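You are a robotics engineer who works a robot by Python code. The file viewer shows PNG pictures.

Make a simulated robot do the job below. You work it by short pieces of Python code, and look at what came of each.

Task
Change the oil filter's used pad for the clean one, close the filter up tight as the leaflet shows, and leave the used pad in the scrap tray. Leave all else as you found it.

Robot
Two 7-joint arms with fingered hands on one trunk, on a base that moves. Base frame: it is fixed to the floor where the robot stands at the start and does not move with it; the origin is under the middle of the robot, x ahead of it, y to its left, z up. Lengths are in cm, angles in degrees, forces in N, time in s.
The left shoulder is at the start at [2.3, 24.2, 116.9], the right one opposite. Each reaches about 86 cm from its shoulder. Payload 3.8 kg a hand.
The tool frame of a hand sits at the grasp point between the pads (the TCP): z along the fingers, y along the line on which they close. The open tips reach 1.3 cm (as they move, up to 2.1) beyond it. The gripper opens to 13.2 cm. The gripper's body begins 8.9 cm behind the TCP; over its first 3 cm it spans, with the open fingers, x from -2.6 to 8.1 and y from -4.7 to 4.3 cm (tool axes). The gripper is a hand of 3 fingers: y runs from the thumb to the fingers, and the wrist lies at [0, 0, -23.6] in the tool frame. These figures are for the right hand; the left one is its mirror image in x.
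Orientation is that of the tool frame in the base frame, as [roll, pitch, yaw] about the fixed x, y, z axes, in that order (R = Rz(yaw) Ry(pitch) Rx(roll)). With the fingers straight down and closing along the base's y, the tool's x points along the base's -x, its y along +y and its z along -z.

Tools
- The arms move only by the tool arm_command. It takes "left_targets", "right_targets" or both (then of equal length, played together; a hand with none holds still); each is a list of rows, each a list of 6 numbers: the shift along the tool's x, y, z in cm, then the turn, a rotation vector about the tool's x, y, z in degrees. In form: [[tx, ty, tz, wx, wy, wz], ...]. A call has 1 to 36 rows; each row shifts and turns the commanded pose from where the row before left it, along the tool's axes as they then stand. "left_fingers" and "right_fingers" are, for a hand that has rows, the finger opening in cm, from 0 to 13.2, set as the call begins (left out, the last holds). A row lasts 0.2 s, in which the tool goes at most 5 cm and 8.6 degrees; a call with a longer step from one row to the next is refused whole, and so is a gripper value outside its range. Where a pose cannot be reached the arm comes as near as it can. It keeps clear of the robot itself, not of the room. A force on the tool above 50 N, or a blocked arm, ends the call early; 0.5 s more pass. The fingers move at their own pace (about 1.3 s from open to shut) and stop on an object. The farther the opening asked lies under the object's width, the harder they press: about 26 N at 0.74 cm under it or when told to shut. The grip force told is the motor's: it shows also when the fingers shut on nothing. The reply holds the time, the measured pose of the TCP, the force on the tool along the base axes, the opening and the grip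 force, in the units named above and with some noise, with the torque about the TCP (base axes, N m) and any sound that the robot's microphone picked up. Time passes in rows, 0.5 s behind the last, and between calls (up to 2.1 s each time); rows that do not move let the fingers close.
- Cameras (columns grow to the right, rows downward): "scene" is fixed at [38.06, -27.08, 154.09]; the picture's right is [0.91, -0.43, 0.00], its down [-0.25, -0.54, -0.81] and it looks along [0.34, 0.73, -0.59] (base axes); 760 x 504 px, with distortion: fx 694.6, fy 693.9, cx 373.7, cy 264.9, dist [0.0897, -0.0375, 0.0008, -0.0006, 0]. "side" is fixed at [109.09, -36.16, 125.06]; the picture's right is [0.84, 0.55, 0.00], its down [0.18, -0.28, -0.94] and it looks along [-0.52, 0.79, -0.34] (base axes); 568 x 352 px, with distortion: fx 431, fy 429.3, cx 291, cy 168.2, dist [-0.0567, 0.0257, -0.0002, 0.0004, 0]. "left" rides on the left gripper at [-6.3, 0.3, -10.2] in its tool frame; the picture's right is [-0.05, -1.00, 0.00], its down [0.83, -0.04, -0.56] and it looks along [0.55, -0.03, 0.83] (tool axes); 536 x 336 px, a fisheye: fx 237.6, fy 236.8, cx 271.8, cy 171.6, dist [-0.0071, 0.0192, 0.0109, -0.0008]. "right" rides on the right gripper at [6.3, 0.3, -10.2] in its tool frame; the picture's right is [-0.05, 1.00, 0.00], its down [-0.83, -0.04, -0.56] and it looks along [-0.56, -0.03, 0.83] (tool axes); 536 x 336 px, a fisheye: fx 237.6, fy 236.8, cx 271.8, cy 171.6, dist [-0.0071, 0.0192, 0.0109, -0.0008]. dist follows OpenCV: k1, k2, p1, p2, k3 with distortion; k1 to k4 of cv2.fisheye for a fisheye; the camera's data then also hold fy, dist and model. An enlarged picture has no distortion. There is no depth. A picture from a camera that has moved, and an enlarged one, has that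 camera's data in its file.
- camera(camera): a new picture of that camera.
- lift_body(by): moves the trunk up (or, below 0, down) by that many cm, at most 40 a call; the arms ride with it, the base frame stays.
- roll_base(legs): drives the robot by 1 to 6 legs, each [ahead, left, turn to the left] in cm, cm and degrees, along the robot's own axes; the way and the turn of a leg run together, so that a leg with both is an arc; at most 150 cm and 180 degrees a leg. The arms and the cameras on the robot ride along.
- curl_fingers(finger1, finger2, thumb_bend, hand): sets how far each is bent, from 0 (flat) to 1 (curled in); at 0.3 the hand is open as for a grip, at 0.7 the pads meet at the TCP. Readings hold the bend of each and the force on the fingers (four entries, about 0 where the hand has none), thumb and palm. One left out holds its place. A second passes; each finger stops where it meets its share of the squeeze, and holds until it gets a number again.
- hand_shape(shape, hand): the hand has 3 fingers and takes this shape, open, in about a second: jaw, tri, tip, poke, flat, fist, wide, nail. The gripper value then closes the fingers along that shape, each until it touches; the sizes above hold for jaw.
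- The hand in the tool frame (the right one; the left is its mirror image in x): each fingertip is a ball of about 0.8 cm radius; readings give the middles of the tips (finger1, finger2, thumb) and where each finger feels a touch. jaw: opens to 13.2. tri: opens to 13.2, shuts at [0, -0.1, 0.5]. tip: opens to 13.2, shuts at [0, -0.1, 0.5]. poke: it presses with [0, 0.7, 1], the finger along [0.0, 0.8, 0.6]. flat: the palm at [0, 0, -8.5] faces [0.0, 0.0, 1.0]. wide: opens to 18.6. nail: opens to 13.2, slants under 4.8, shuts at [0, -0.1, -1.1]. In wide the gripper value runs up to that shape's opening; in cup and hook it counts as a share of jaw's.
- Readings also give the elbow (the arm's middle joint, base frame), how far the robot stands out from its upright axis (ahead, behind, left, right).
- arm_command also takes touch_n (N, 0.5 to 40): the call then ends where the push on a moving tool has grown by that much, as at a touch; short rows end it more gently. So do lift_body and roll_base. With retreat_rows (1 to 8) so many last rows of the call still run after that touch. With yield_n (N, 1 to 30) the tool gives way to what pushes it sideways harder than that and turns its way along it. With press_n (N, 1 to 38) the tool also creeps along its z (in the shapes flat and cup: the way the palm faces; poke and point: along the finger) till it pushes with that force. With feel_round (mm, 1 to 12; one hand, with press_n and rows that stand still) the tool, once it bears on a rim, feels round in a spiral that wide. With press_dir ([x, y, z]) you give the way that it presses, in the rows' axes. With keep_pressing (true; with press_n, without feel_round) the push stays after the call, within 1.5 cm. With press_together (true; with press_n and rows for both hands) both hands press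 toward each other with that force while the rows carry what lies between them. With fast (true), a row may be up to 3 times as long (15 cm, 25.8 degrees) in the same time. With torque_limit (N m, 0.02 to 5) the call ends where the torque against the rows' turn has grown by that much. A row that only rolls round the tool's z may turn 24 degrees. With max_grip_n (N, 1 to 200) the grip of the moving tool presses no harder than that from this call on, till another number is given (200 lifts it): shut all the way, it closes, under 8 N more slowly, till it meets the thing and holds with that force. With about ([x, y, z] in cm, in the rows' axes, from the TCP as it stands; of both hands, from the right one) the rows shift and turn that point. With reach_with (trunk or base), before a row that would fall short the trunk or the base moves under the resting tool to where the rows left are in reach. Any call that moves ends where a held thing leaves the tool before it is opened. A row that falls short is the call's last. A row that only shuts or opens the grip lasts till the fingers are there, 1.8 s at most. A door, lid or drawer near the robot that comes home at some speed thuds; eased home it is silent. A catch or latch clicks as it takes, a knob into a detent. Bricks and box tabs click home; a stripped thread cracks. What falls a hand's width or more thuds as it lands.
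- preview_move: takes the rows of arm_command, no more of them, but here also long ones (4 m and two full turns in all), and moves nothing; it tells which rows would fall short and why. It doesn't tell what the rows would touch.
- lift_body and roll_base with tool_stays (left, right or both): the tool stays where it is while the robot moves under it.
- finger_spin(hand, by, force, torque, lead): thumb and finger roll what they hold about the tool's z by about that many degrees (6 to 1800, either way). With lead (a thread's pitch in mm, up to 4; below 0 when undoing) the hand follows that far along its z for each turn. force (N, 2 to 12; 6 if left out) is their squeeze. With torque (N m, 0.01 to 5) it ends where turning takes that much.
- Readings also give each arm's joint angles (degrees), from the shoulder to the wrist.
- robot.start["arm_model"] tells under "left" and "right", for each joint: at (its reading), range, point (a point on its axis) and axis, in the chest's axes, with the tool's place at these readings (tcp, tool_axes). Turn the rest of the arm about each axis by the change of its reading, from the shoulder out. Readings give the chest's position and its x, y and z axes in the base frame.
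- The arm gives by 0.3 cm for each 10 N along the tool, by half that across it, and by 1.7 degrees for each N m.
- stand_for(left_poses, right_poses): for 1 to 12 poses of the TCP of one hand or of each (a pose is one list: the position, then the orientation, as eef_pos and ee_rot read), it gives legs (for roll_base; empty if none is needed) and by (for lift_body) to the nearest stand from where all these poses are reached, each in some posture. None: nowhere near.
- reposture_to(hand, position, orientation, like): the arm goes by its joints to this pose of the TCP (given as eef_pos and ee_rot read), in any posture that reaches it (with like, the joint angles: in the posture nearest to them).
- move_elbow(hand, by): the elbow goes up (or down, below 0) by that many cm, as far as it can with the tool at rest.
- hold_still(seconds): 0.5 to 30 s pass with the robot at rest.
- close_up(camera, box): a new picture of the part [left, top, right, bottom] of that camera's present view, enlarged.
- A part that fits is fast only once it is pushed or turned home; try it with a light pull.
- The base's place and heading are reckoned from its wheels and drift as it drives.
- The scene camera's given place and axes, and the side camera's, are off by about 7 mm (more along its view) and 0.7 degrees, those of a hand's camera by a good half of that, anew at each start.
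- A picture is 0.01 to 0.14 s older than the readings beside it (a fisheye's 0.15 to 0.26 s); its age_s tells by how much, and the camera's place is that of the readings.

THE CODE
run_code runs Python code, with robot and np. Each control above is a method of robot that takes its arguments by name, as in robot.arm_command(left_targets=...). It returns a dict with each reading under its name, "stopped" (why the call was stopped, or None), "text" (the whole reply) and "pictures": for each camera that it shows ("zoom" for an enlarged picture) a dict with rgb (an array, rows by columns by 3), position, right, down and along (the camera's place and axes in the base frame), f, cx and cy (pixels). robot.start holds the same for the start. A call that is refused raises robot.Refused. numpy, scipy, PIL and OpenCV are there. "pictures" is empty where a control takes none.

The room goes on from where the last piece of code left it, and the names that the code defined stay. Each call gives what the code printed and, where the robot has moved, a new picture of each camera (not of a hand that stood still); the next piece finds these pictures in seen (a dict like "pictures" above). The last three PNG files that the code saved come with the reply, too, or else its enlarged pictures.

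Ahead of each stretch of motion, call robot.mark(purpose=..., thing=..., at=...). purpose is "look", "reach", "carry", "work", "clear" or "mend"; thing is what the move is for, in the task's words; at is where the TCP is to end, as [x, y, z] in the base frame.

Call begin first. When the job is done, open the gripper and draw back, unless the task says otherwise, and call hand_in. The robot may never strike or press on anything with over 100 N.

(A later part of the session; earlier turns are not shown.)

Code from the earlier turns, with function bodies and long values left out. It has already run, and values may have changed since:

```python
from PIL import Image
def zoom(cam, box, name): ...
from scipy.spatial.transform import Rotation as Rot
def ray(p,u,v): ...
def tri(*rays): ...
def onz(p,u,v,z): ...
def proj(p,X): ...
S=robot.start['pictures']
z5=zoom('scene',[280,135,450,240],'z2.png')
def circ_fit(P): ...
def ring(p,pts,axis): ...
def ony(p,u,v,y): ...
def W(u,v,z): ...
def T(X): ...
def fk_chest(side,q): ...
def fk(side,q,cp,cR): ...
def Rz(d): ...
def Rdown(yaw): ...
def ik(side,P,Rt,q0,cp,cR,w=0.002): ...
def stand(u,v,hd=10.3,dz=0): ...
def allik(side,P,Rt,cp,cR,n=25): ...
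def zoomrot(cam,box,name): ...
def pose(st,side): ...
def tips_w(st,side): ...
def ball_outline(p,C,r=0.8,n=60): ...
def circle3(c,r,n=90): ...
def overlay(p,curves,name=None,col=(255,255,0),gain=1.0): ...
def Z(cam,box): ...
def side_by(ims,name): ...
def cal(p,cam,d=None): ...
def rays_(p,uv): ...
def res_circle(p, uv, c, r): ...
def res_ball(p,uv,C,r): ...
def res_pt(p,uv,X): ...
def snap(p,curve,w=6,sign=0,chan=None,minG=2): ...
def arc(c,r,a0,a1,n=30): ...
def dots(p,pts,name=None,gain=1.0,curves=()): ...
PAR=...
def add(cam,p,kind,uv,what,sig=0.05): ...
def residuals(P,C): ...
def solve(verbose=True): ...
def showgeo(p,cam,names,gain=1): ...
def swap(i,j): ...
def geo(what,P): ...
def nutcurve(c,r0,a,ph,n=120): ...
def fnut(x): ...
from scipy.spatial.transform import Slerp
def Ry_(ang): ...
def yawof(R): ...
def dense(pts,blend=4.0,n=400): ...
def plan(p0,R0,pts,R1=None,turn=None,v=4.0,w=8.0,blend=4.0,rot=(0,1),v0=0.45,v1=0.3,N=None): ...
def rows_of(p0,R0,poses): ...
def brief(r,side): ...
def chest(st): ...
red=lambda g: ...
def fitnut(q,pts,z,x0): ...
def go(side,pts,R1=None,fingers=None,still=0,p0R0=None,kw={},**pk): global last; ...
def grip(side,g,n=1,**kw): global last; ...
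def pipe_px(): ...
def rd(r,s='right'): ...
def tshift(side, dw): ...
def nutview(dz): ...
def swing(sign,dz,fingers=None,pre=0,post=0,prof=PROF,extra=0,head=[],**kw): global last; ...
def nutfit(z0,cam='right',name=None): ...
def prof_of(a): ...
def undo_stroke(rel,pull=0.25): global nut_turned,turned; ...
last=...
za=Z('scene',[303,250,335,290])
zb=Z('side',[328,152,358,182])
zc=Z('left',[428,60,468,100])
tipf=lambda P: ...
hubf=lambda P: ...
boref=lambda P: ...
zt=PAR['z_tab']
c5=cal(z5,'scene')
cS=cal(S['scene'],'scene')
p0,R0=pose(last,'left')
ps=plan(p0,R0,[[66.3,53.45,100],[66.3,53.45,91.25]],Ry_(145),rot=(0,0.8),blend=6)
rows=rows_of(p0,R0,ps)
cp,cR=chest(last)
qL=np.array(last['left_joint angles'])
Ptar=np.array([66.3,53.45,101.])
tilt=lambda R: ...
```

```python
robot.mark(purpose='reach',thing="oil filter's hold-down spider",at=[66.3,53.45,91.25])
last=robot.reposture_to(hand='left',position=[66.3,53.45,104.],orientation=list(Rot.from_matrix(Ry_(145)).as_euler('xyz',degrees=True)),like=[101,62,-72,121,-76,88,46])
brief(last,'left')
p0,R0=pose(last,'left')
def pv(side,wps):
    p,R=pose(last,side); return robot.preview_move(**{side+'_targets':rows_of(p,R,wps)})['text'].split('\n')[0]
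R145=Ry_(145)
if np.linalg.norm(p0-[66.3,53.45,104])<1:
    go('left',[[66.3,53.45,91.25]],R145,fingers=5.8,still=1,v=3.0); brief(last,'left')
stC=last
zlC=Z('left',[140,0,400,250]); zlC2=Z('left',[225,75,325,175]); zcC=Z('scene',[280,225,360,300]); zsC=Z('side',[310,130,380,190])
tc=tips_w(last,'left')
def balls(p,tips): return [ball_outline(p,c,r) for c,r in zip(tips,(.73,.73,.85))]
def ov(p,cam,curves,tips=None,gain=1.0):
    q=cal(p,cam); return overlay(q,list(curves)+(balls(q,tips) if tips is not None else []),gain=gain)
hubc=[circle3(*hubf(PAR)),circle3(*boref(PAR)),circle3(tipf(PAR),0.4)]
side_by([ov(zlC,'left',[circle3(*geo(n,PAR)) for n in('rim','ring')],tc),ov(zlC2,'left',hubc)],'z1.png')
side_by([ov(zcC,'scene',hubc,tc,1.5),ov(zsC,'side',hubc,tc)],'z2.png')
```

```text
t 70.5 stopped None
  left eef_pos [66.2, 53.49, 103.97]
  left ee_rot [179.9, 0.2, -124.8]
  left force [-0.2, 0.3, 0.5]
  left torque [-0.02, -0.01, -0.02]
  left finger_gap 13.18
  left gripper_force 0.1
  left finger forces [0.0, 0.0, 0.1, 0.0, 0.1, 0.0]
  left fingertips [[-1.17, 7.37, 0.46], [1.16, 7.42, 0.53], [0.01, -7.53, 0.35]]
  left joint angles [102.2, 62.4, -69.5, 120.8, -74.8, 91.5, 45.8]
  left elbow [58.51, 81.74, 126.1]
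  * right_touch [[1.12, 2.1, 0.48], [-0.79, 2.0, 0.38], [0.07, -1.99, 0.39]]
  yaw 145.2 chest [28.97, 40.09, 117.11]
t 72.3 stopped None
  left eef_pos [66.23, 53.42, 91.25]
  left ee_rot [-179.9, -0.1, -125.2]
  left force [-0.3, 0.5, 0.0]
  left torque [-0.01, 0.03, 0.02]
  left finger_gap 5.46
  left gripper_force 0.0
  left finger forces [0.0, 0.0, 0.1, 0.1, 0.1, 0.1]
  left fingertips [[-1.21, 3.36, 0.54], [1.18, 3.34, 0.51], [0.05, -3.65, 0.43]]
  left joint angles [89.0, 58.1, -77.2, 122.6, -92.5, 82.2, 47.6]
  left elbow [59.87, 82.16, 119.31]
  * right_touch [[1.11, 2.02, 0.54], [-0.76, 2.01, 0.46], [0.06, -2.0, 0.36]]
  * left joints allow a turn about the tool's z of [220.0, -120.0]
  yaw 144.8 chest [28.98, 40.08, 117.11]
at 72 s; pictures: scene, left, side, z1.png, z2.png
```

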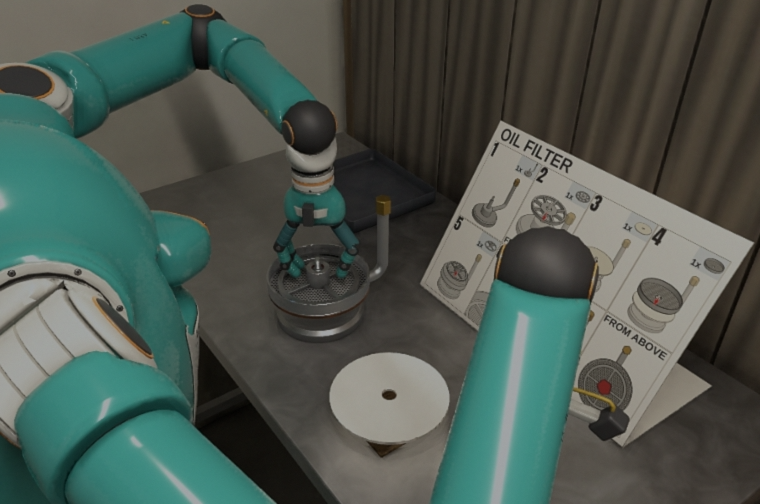

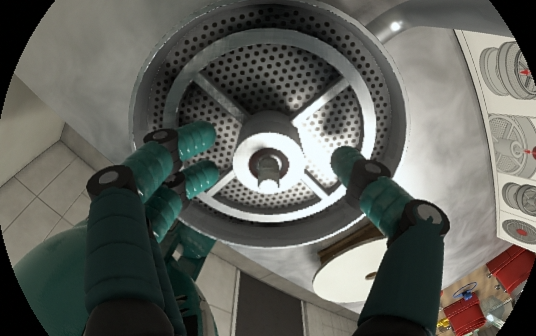

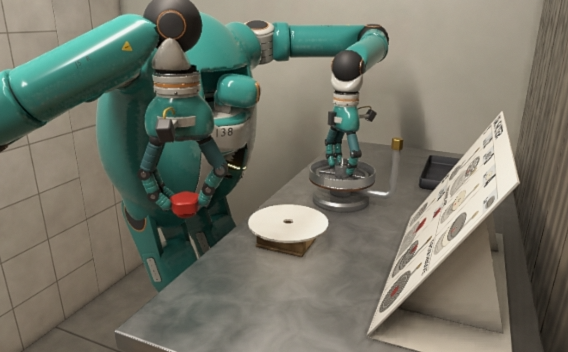

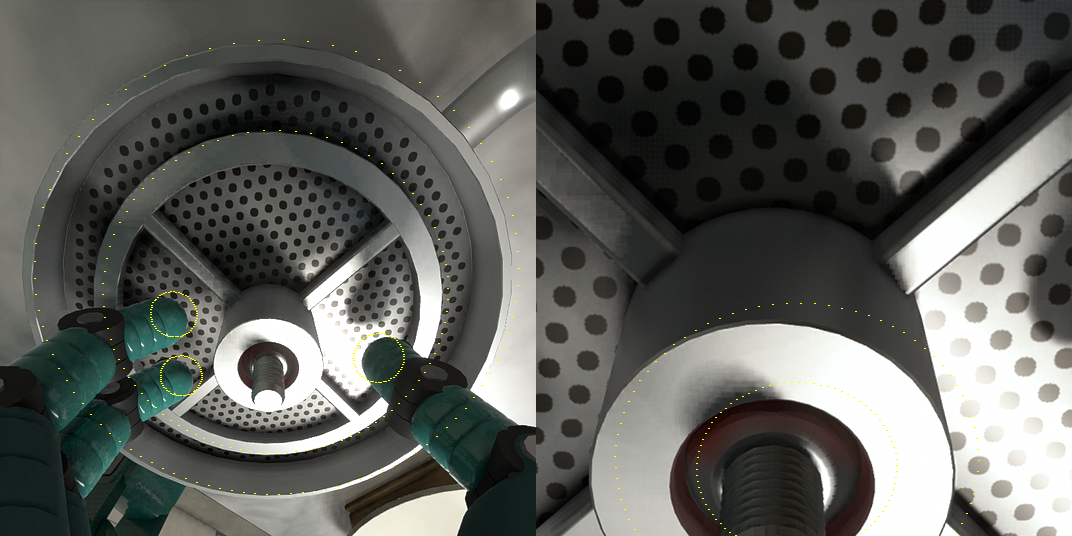

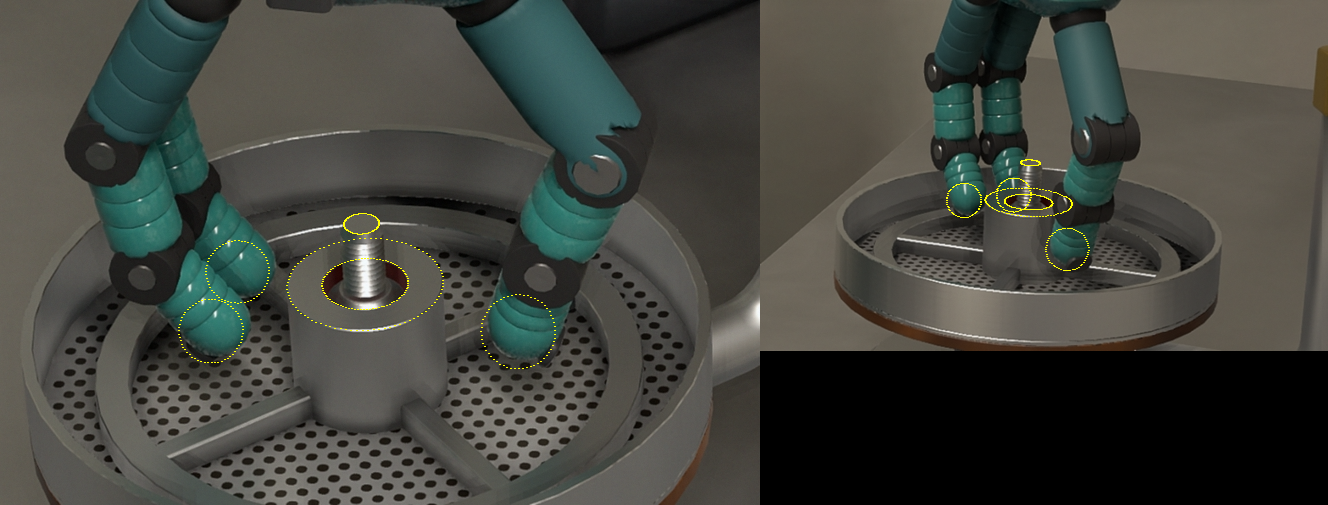

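```python
zF=Z('left',[165,110,250,200]); zT=Z('left',[315,130,385,200]); zH=Z('left',[225,115,315,205]); zPd=Z('left',[300,220,400,320])
side_by([ov(zF,'left',[],tc,1.3),ov(zT,'left',[],tc,1.3)],'z1.png')
side_by([ov(zH,'left',hubc),ov(zPd,'left',[circle3(*geo(n,PAR)) for n in('pad','hole')])],'z2.png')
```

```text
at 72 s; pictures: z1.png, z2.png
```

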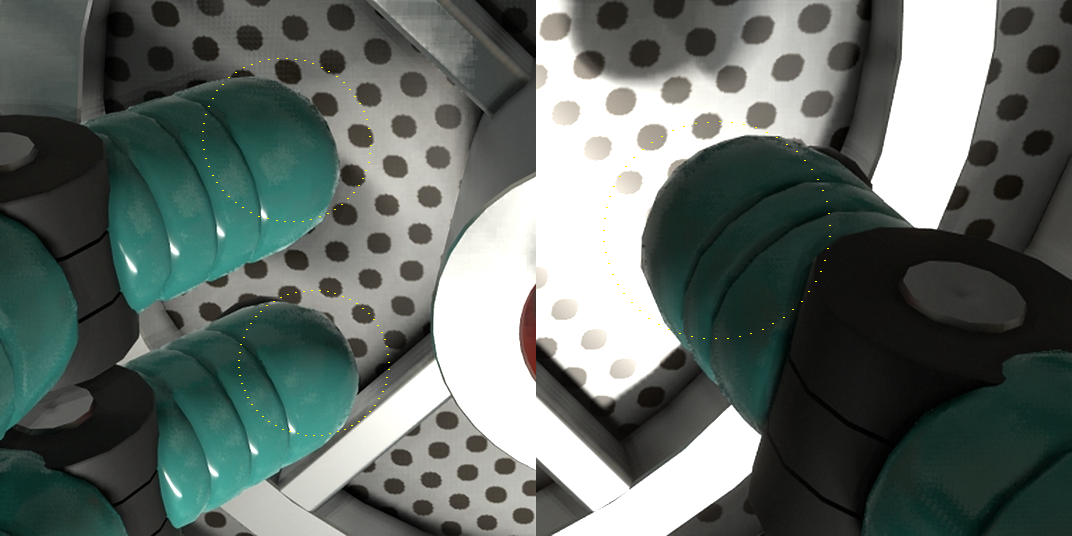

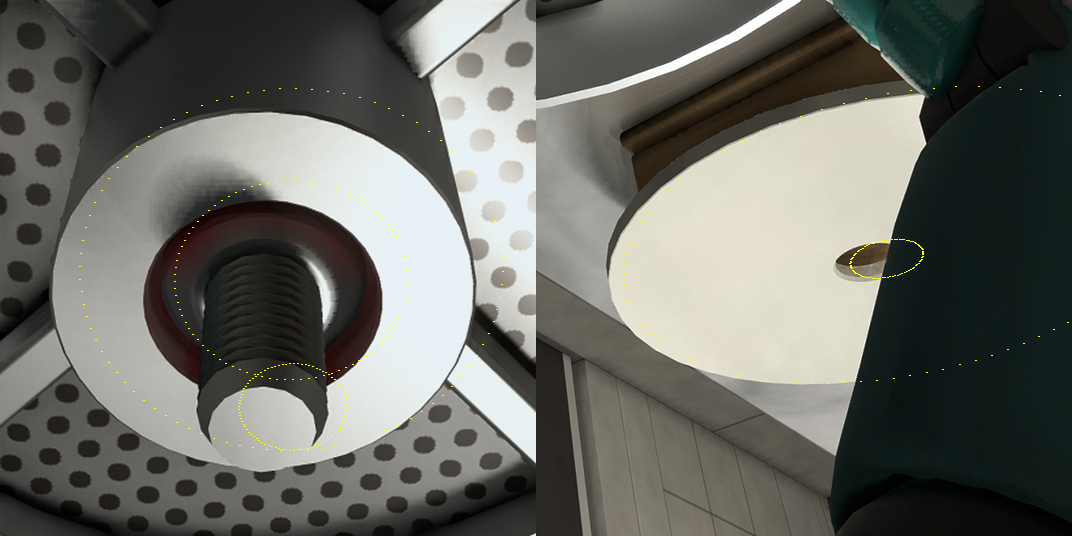

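```python
sh=tshift('left',[-0.15,0.07,0])
last=robot.arm_command(left_targets=[[*sh,0,0,0]]+[[0.]*6]*5,left_fingers=0,max_grip_n=16); brief(last,'left')
stD=last; td=tips_w(last,'left')
zF=Z('left',[175,110,260,200]); zT=Z('left',[290,125,360,195]); zH=Z('left',[225,115,315,205]); zlD=Z('left',[120,0,420,260]); zPd=Z('left',[300,220,400,320]); zcD=Z('scene',[295,245,345,295])
side_by([ov(zF,'left',[],td,1.3),ov(zT,'left',[],td,1.3)],'z1.png')
side_by([ov(zH,'left',hubc),ov(zPd,'left',[circle3(*geo(n,PAR)) for n in('pad','hole')])],'z2.png')
side_by([ov(zlD,'left',[circle3(*geo(n,PAR)) for n in('rim','ring')]),ov(zcD,'scene',hubc,td,1.5)],'z3.png')
```

```text
t 74.0 stopped None
  left eef_pos [66.21, 53.43, 91.22]
  left ee_rot [-179.9, -0.1, -125.2]
  left force [0.0, -0.3, 0.2]
  left torque [-0.03, 0.03, 0.0]
  left finger_gap 2.5
  left gripper_force 14.2
  left finger forces [4.1, 3.9, 0.0, 0.1, 8.3, 0.0]
  left fingertips [[-1.18, 1.78, 0.51], [1.19, 1.75, 0.46], [-0.02, -2.23, 0.35]]
  left joint angles [89.0, 58.3, -77.2, 123.0, -92.6, 82.1, 47.8]
  left elbow [59.77, 82.26, 119.21]
  * left_mean force [0.04, -0.15, -0.13]
  * left_touch [[-1.07, 1.32, 0.48], [1.0, 1.3, 0.52], [-0.04, -1.82, 0.41]]
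  * right_mean force [0.14, 0.13, -0.45]
  * right_touch [[0.99, 2.03, 0.91], [-0.63, 1.69, 1.12], [0.1, -1.65, 0.38]]
  * left joints allow a turn about the tool's z of [220.0, -120.0]
  yaw 144.8 chest [28.99, 40.07, 117.11]
at 74 s; pictures: scene, right, left, side, z1.png, z2.png, z3.png
```

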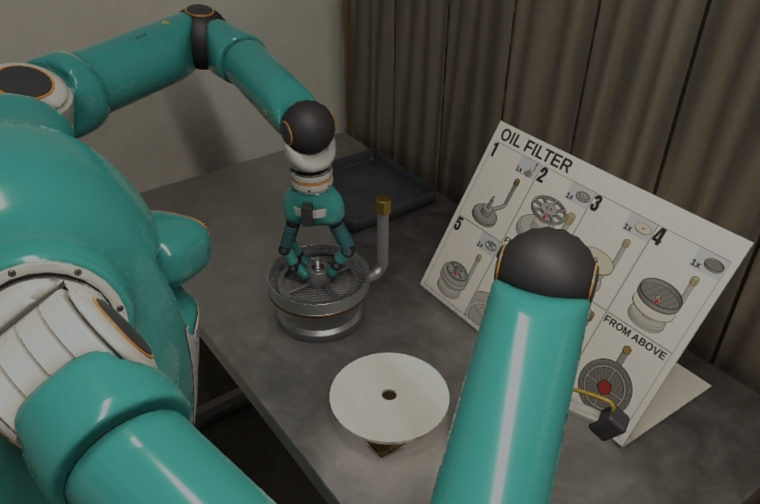

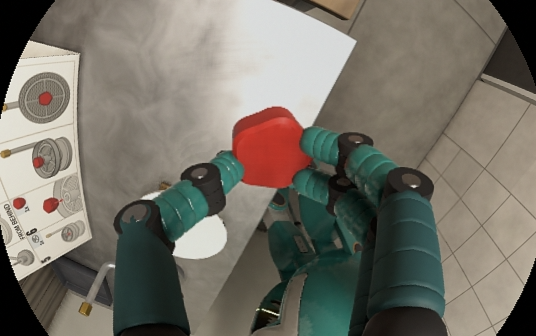

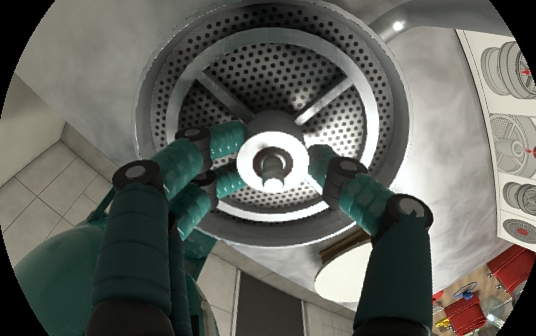

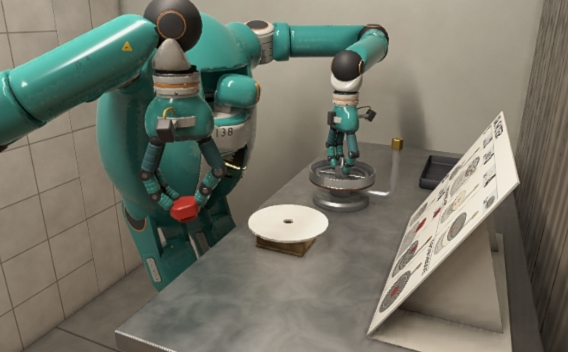

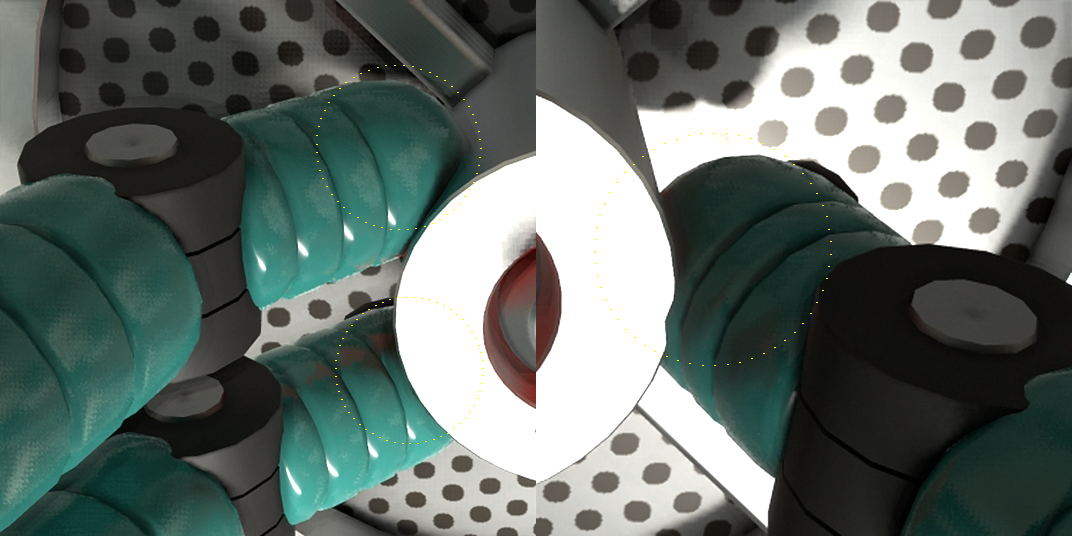

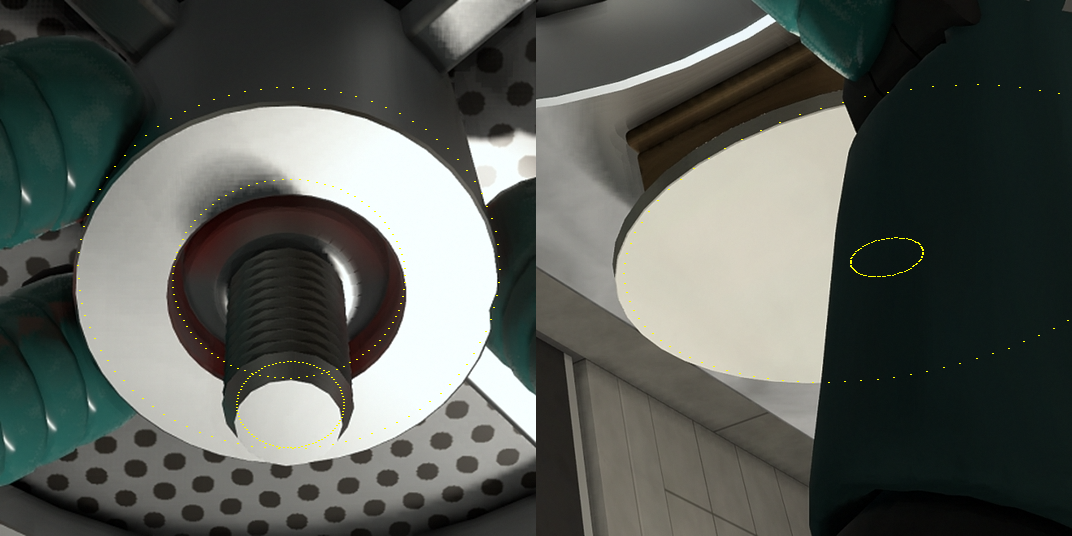

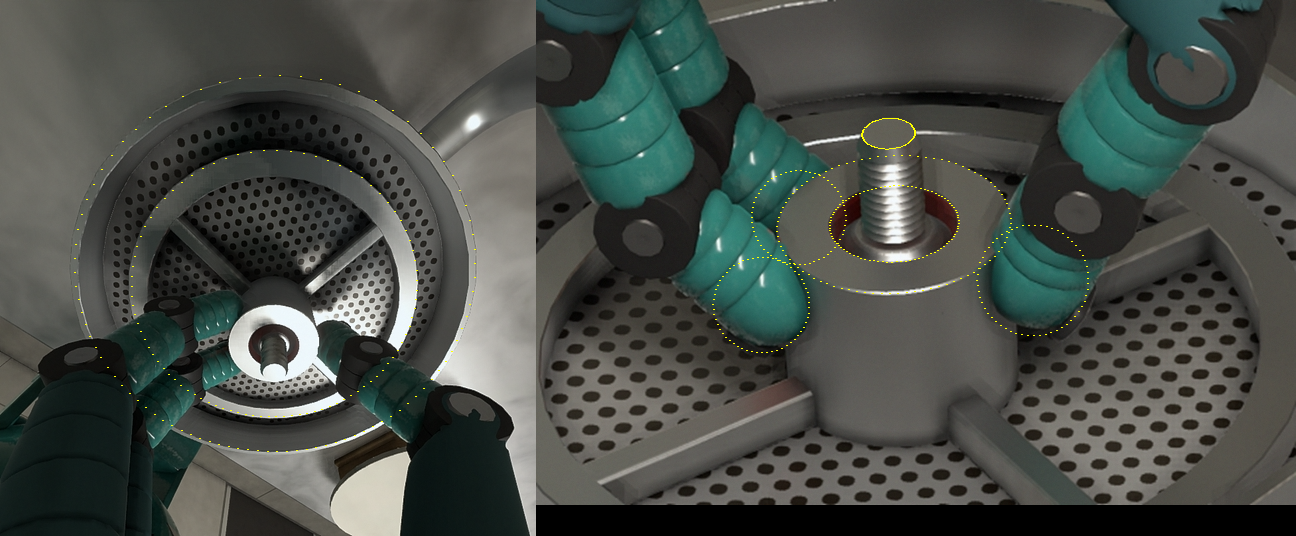

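```python
pr=robot.camera(camera='right')['pictures']['right']; g=pr['rgb'][90:220,215:330].astype(float)
nred=int(((g[...,0]>1.6*g[...,1])&(g[...,0]>60)).sum()); print('red px',nred, {k:stD['right_'+k] for k in('finger_gap','finger forces','fingertips')})
NUTSPOT=W(-2,-47,86.3)
if nred>2000:
    robot.mark(purpose='mend',thing="oil filter's red nut",at=list(NUTSPOT))
    p0,R0=pose(last,'right'); R1=Ry_(-149)
    sl=Slerp([0,1],Rot.from_matrix([R0,R1]))
    wps=[(p0+(NUTSPOT-p0)*s,sl(s).as_matrix()) for s in (0.36,0.78,1.0)]
    last=robot.arm_command(right_targets=rows_of(p0,R0,wps),fast=True,max_grip_n=5); brief(last,'right')
zd=Z('side',[150,230,270,330]); zz=Z('right',[200,90,350,230])
side_by([Image.fromarray(zd['rgb']),Image.fromarray(zz['rgb'])],'z1.png')
```

```text
red px 4681 {'finger_gap': 2.74, 'finger forces': [8.8, 5.4, 0.0, 0.0, 13.5, 0.0], 'fingertips': [[1.15, 2.36, 0.51], [-1.22, 1.95, 0.39], [0.0, -1.94, 0.27]]}
t 75.7 stopped None
  right eef_pos [72.7, 6.43, 86.35]
  right ee_rot [-179.7, -0.4, -58.3]
  right force [0.6, -0.8, -0.1]
  right torque [0.0, 0.01, 0.03]
  right finger_gap 2.62
  right gripper_force 4.9
  right finger forces [4.0, 0.4, 0.0, 0.1, 3.9, 0.0]
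  right fingertips [[1.2, 2.18, 0.63], [-1.22, 1.95, 0.39], [0.01, -2.11, 0.36]]
  right joint angles [42.8, 67.9, -30.9, 107.7, 73.6, -95.4, -170.5]
  right elbow [48.36, -10.91, 107.84]
  * left_touch [[-1.0, 1.29, 0.42], [0.92, 1.33, 0.46], [-0.1, -1.94, 0.38]]
  * right_touch [[0.82, 2.12, 1.35], [-0.86, 1.73, 1.09], [0.16, -1.76, 0.54]]
  * right joints allow a turn about the tool's z of [350.0, 0.0]
  yaw -148.3 chest [28.91, 40.08, 117.19]
at 76 s; pictures: scene, right, side, z1.png
```

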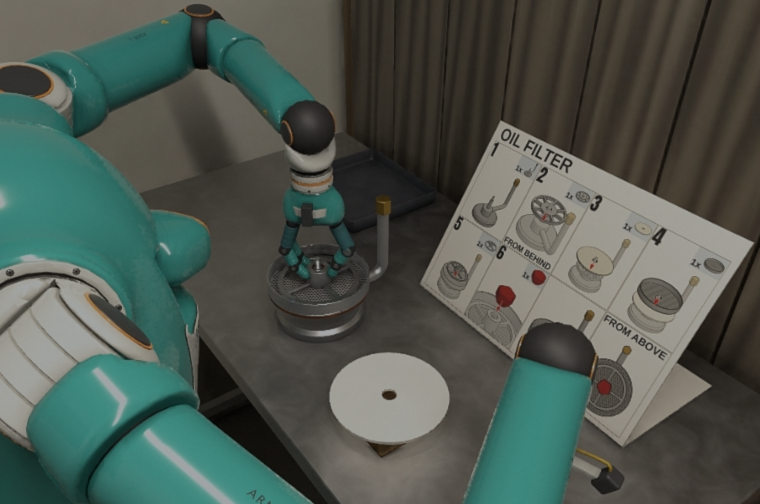

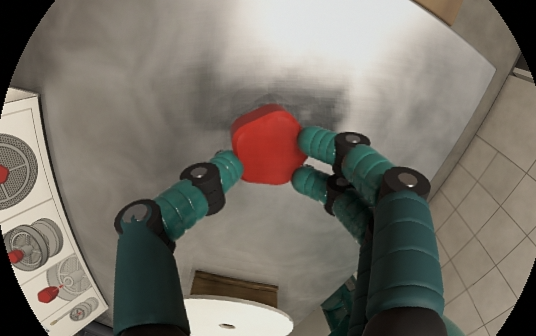

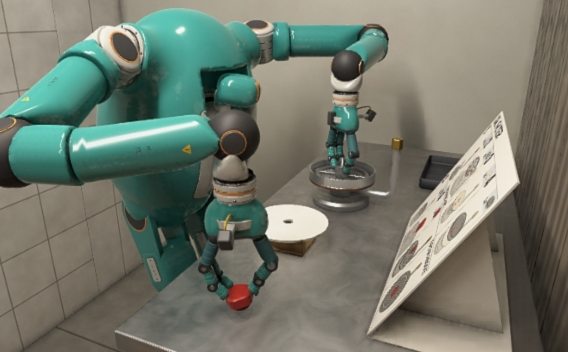

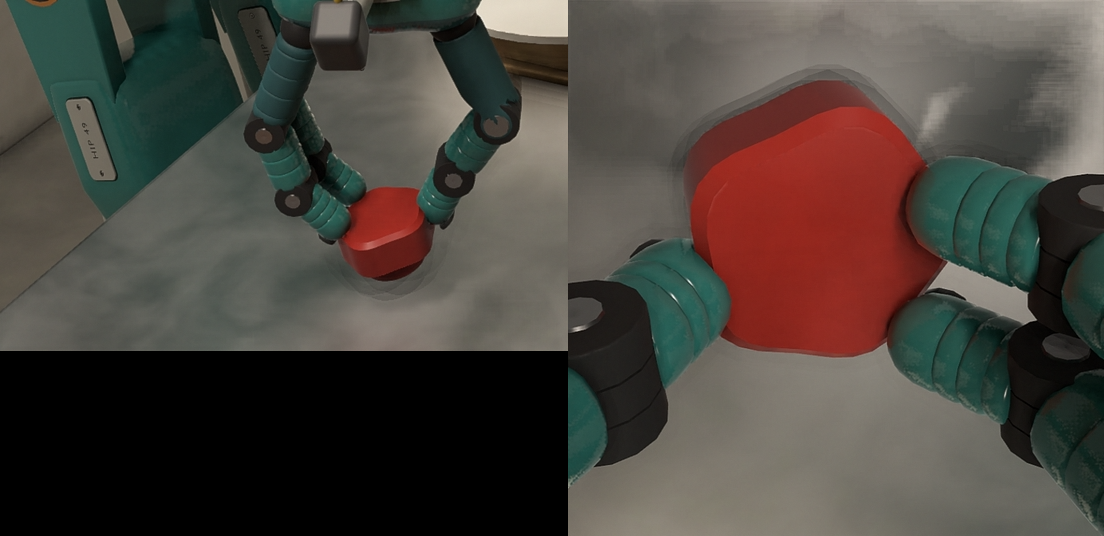

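```python
robot.mark(purpose='mend',thing="oil filter's red nut",at=[72.7,6.4,85.4])
last=robot.arm_command(right_targets=[[0,0,0.3,0,0,0]]*5,touch_n=1.8); rd(last); print(last['right_touch'] if 'right_touch' in last else None)
zd1=Z('side',[200,260,280,330])
last=robot.arm_command(right_targets=[[0.]*6]*3,right_fingers=6.5); rd(last)
zd=Z('side',[200,260,280,330]); zz=Z('right',[200,70,350,210])
side_by([Image.fromarray(zd1['rgb']),Image.fromarray(zd['rgb']),Image.fromarray(zz['rgb'])],'z1.png')
print({k:last['left_'+k] for k in('finger_gap','finger forces','fingertips','touch','eef_pos')})
```

```text
77.3 stopped in row 5 (right hand): the force on the tool changed by as much as was asked; the commanded pose now lies on the row's line, as far along as the tool got [72.74, 6.7, 85.38] yaw -148.4 F [-0.9, -1.1, 1.7] T [-0.02, 0.03, -0.02] gap 2.62 [3.9, 0.8, 0.1, 0.1, 3.5, 0.1] []
[[0.8, 2.1, 1.26], [-0.98, 1.62, 0.83], [0.09, -1.79, 0.52]]
79.2 None [72.74, 6.69, 85.36] yaw -148.3 F [-0.04, -0.07, 0.52] T [0.0, 0.0, 0.03] gap 6.42 [0.0, 0.0, 0.0, 0.1, 0.1, 0.1] []
{'finger_gap': 2.41, 'finger forces': [8.0, 7.1, 0.0, 0.0, 14.4, 0.0], 'fingertips': [[-1.18, 1.64, 0.43], [1.18, 1.6, 0.46], [-0.02, -2.23, 0.35]], 'touch': [[-0.98, 1.27, 0.48], [0.93, 1.31, 0.53], [-0.1, -1.92, 0.38]], 'eef_pos': [66.19, 53.47, 91.21]}
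at 79 s; pictures: scene, right, side, z1.png
```

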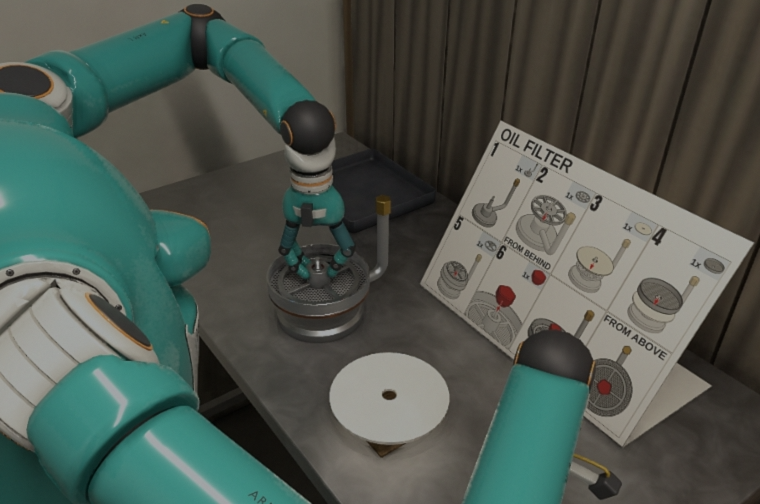

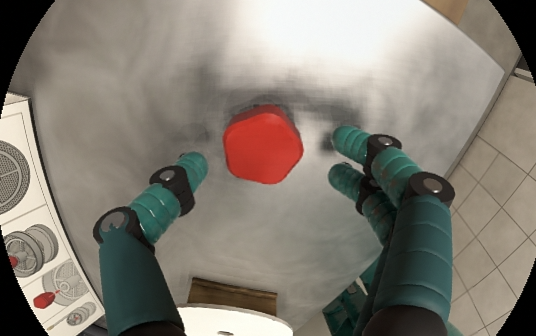

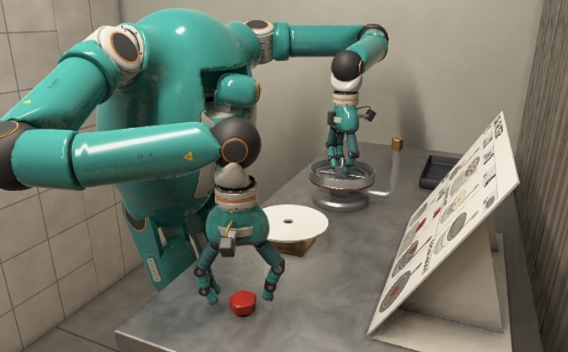

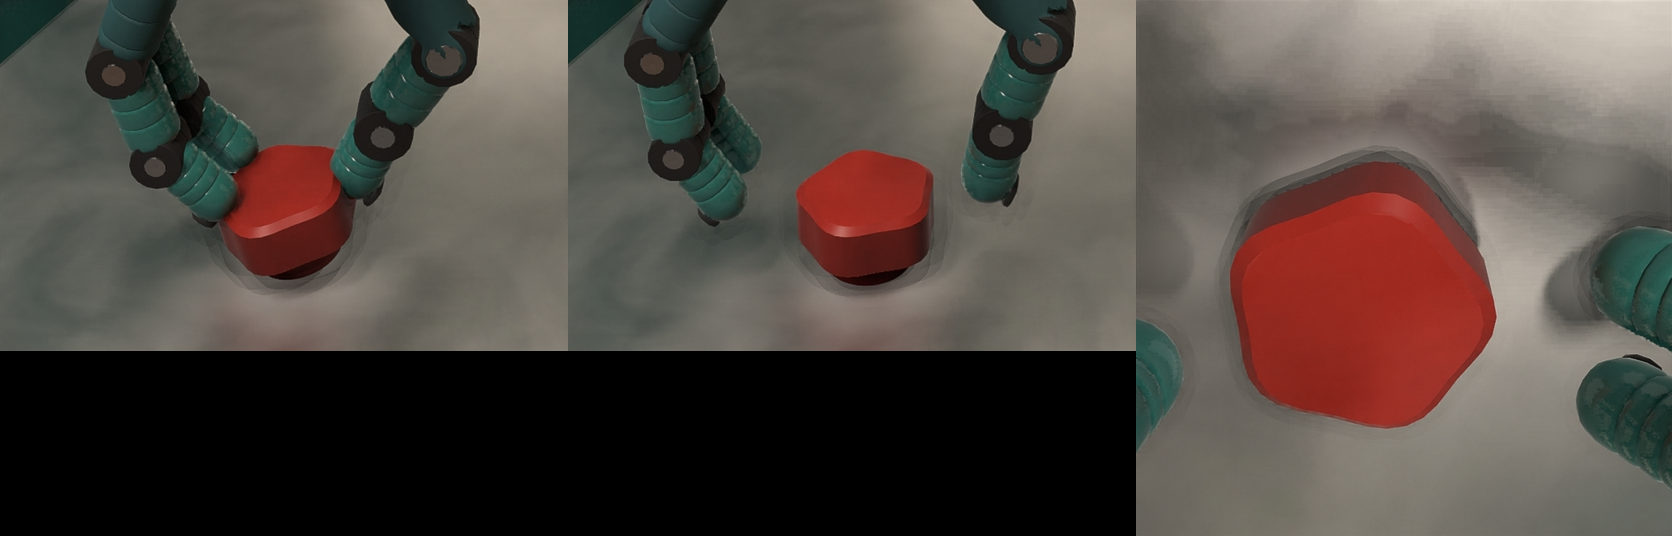

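```python
R145=Ry_(145); POST=np.array([66.15,53.46])
F=lambda z: np.r_[POST,z]
def chain(sp,sc):
    a=[F(98),W(*sp,97),W(*sp,85),W(*sp,97),F(98),F(89),F(97),W(*sc,96),W(*sc,83.5),W(*sc,96),F(96),F(88)]
    return [(p,R145) for p in a]
for sp,sc in [((6,36),(-3,21)),((7,34),(-5,21)),((7,19),(-4,33)),((9,-14),(3,22)),((8,37),(5,20.5))]:
    print(sp,sc,pv('left',chain(sp,sc)))
print(pv('left',[(p,R145) for p in [F(97),W(8,18,96),W(27.6,27.9,92),W(27.6,27.9,83.5),W(27.6,27.9,92),W(5,12,104),W(-3.8,-24,98),W(-3.8,-24,86.3),W(-3.8,-24,97),F(97),F(88)]]))
```

```text
(6, 36) (-3, 21) every row is in reach
(7, 34) (-5, 21) every row is in reach
(7, 19) (-4, 33) every row is in reach
(9, -14) (3, 22) every row is in reach
(8, 37) (5, 20.5) every row is in reach
every row is in reach
at 79 s; pictures: scene, side
```

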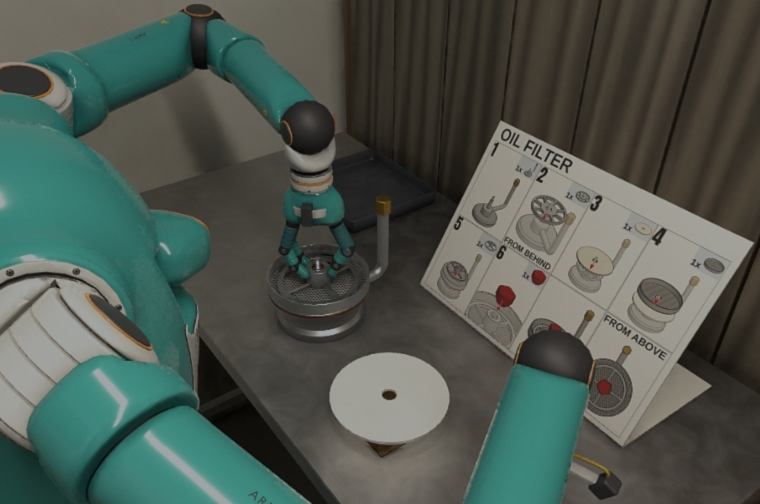

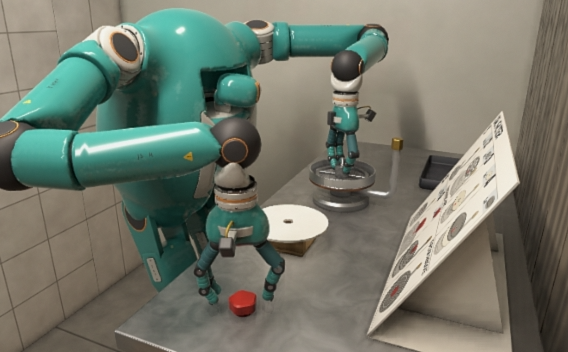

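```python
SP=W(6,36,84.9); SC=W(-2,20.5,83.5)
stSpPick=last
robot.mark(purpose='carry',thing="oil filter's hold-down spider",at=list(SP))
last=robot.arm_command(left_targets=[[0,0,-0.5,0,0,0]]*3,touch_n=8,max_grip_n=10); rd(last,'left')
if not last['stopped'] and last['left_force'][2]>-5:
    p0,_=pose(last,'left')
    go('left',[[p0[0],p0[1],99.3],W(1.5,16,98),[*SP[:2],92],[*SP[:2],86.0]],R145,blend=[1.8,8,4],v0=0.3); rd(last,'left'); print(last['left_fingertips'],last['left_touch'],last['left_joint angles'],last['left_elbow'])
    last=robot.arm_command(left_targets=[[0,0,0.4,0,0,0]]*5,touch_n=2.5); rd(last,'left')
zz=Z('left',[150,20,400,250]); zc_=Z('scene',[220,170,350,270])
side_by([Image.fromarray(zz['rgb']),Image.fromarray(zc_['rgb'])],'z1.png')
```

```text
80.2 None [66.15, 53.35, 92.76] yaw 144.9 F [-0.5, -0.3, -2.7] T [0.0, -0.01, 0.0] gap 2.41 [6.0, 4.0, 0.1, 0.0, 9.6, 0.0] []
83.5 None [65.84, 90.15, 86.01] yaw 144.8 F [-0.4, -0.4, -3.3] T [0.04, -0.02, -0.02] gap 2.36 [5.6, 3.8, 0.1, 0.0, 8.8, 0.1] []
[[-1.18, 1.64, 0.43], [1.21, 1.72, 0.55], [-0.02, -2.23, 0.35]] [[-1.04, 1.33, 0.45], [0.98, 1.33, 0.45], [-0.08, -1.96, 0.4]] [67.7, 100.6, -81.7, 104.2, -82.8, 61.2, -17.8] [39.81, 95.19, 123.56]
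85.0 stopped in row 5 (left hand): the force on the tool changed by as much as was asked; the commanded pose now lies on the row's line, as far along as the tool got [65.88, 90.13, 84.87] yaw 144.8 F [0.4, 0.0, -1.3] T [0.0, 0.04, -0.02] gap 2.36 [5.7, 4.2, 0.0, 0.0, 8.9, 0.0] []
at 85 s; pictures: scene, left, side, z1.png
```

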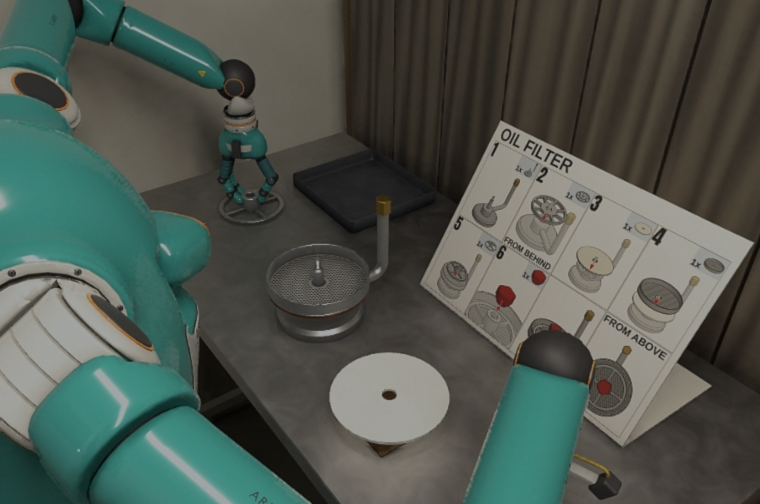

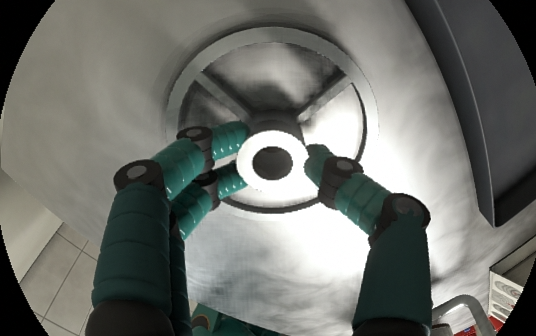

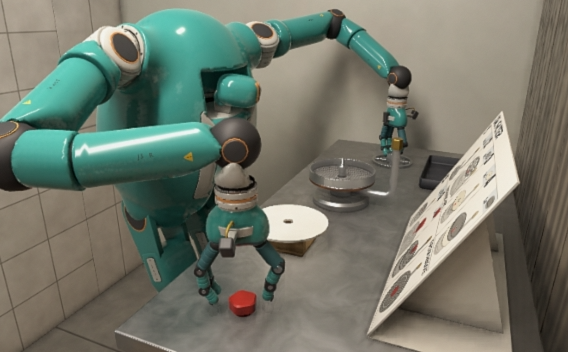

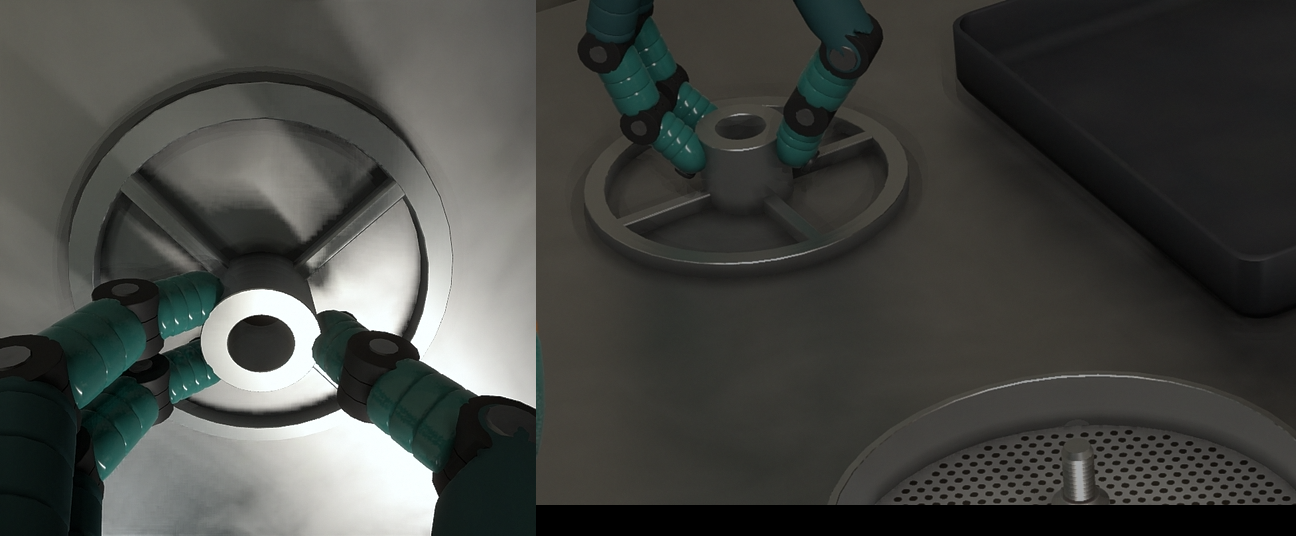

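```python
stSpDown=last
p0,_=pose(last,'left')
robot.mark(purpose='clear',thing="oil filter's hold-down spider",at=[p0[0],p0[1],89.0])
last=robot.arm_command(left_targets=[[0.]*6,[0,0,-0.4,0,0,0]],left_fingers=7.0); rd(last,'left')
robot.mark(purpose='reach',thing="oil filter's mesh screen",at=[*POST,95.5])
p0,_=pose(last,'left')
go('left',[[p0[0],p0[1],92.],W(0,14,97),F(96.0)],R145,fingers=13.2,blend=[4,8]); rd(last,'left')
last=robot.hand_shape(shape='wide',hand='left'); brief(last,'left')
stE=last; te=tips_w(last,'left')
zlE=Z('left',[150,20,400,250]); zcE=Z('scene',[245,190,405,345]); zsE=Z('side',[295,110,400,215])
gg=[circle3(*geo('rim',PAR)),circle3(tipf(PAR),0.4)]
side_by([ov(zlE,'left',gg),ov(zcE,'scene',gg,te,1.4)],'z1.png'); side_by([ov(zsE,'side',gg,te)],'z2.png')
```

```text
86.9 None [65.86, 89.95, 85.26] yaw 144.8 F [-0.3, 0.0, 0.2] T [0.01, -0.01, 0.0] gap 6.96 [0.0, 0.0, 0.0, 0.0, 0.0, 0.0] []
89.9 None [66.2, 53.52, 95.88] yaw 144.9 F [-1.0, -0.9, 0.9] T [0.03, 0.0, -0.02] gap 13.14 [0.0, 0.0, 0.0, 0.0, 0.0, 0.0] []
t 90.8 stopped None
  left eef_pos [66.2, 53.52, 95.89]
  left ee_rot [180.0, 0.1, -124.7]
  left force [0.0, 0.5, 0.5]
  left torque [0.0, -0.01, 0.01]
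  left finger_gap 18.46
  left gripper_force 0.2
  left finger forces [0.0, 0.0, 0.1, 0.0, 0.1, 0.1]
  left fingertips [[-1.21, 10.14, -1.21], [1.12, 10.09, -1.18], [0.02, -10.14, -1.49]]
  left joint angles [92.1, 59.9, -72.1, 123.4, -86.6, 86.9, 47.8]
  left elbow [59.42, 82.69, 120.82]
  yaw 145.3 chest [29.09, 40.05, 117.23]
at 91 s; pictures: scene, left, side, z1.png, z2.png
```

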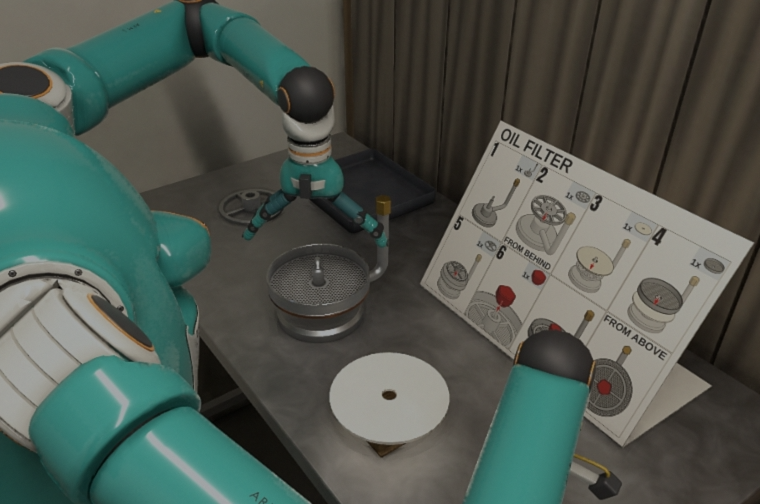

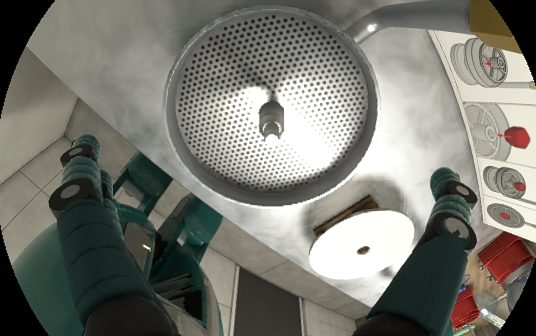

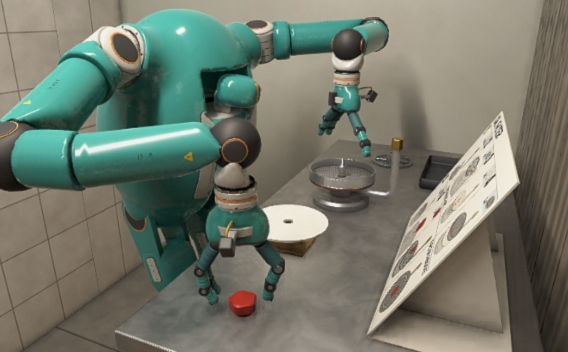

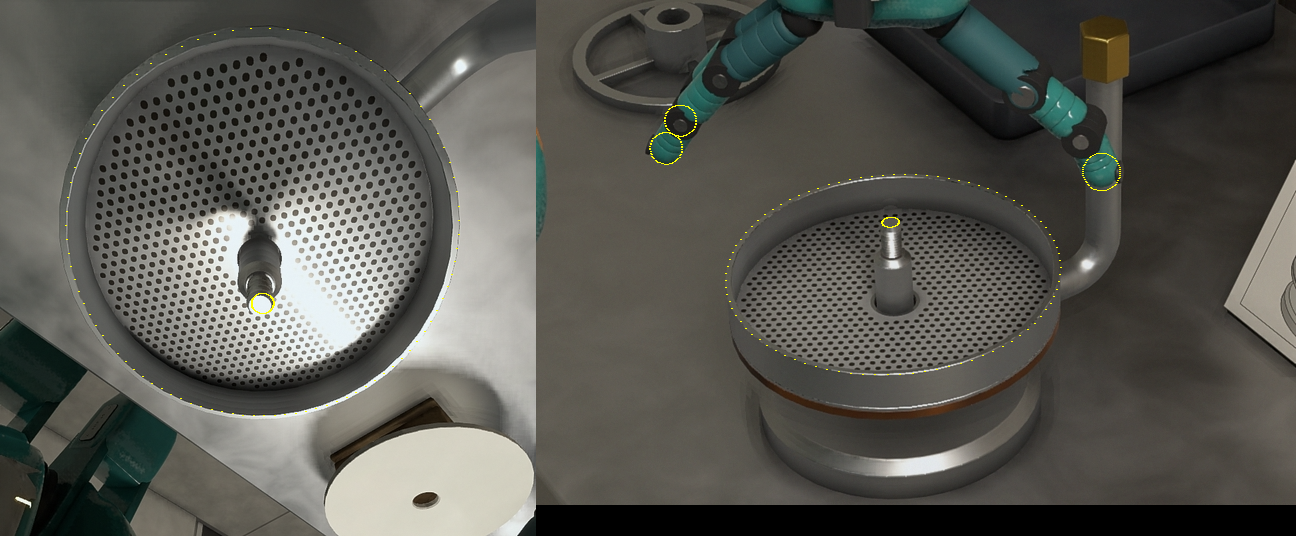

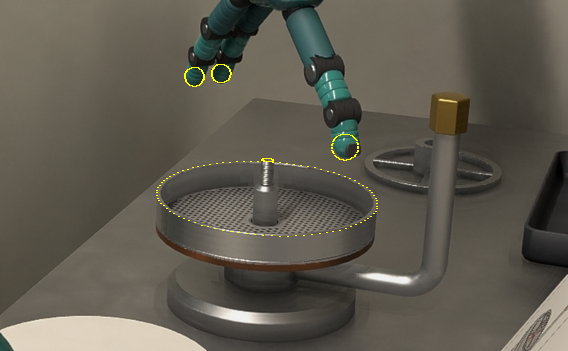

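```python
POST=np.array([66.24,53.47])
robot.mark(purpose='reach',thing="oil filter's mesh screen",at=[*POST,89.0])
go('left',[F(89.0)],R145,fingers=17.4,still=1,v=2.5); brief(last,'left')
stF=last; tf=tips_w(last,'left'); print(tf)
zcF=Z('scene',[250,235,300,290]); zcF2=Z('scene',[340,240,395,310]); zsF2=Z('side',[345,155,385,200]); zsF3=Z('side',[295,145,335,195])
def ringsat(zs_,r=7.96,c=(66.32,53.45)): return [circle3([*c,z],r,240) for z in zs_]
rr=ringsat([90.6,88.5,88.1])
side_by([ov(zcF,'scene',rr,tf,1.5),ov(zcF2,'scene',rr,tf,1.5)],'z1.png'); side_by([ov(zsF3,'side',rr,tf),ov(zsF2,'side',rr,tf)],'z2.png')
```

```text
t 92.2 stopped None
  left eef_pos [66.21, 53.46, 89.05]
  left ee_rot [179.8, 0.1, -125.2]
  left force [-0.5, -0.6, 0.3]
  left torque [0.02, -0.01, -0.02]
  left finger_gap 17.53
  left gripper_force 0.1
  left finger forces [0.1, 0.1, 0.1, 0.0, 0.0, 0.1]
  left fingertips [[-1.2, 9.48, -0.86], [1.17, 9.5, -0.75], [-0.04, -9.63, -1.11]]
  left joint angles [86.1, 57.1, -77.8, 122.2, -96.0, 81.6, 47.7]
  left elbow [59.46, 82.42, 117.54]
  * left joints allow a turn about the tool's z of [220.0, -120.0]
  yaw 144.8 chest [29.1, 40.05, 117.22]
[[59.16 59.9  89.95]
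 [57.77 57.98 89.83]
 [74.1  47.94 90.13]]
at 92 s; pictures: scene, left, side, z1.png, z2.png
```

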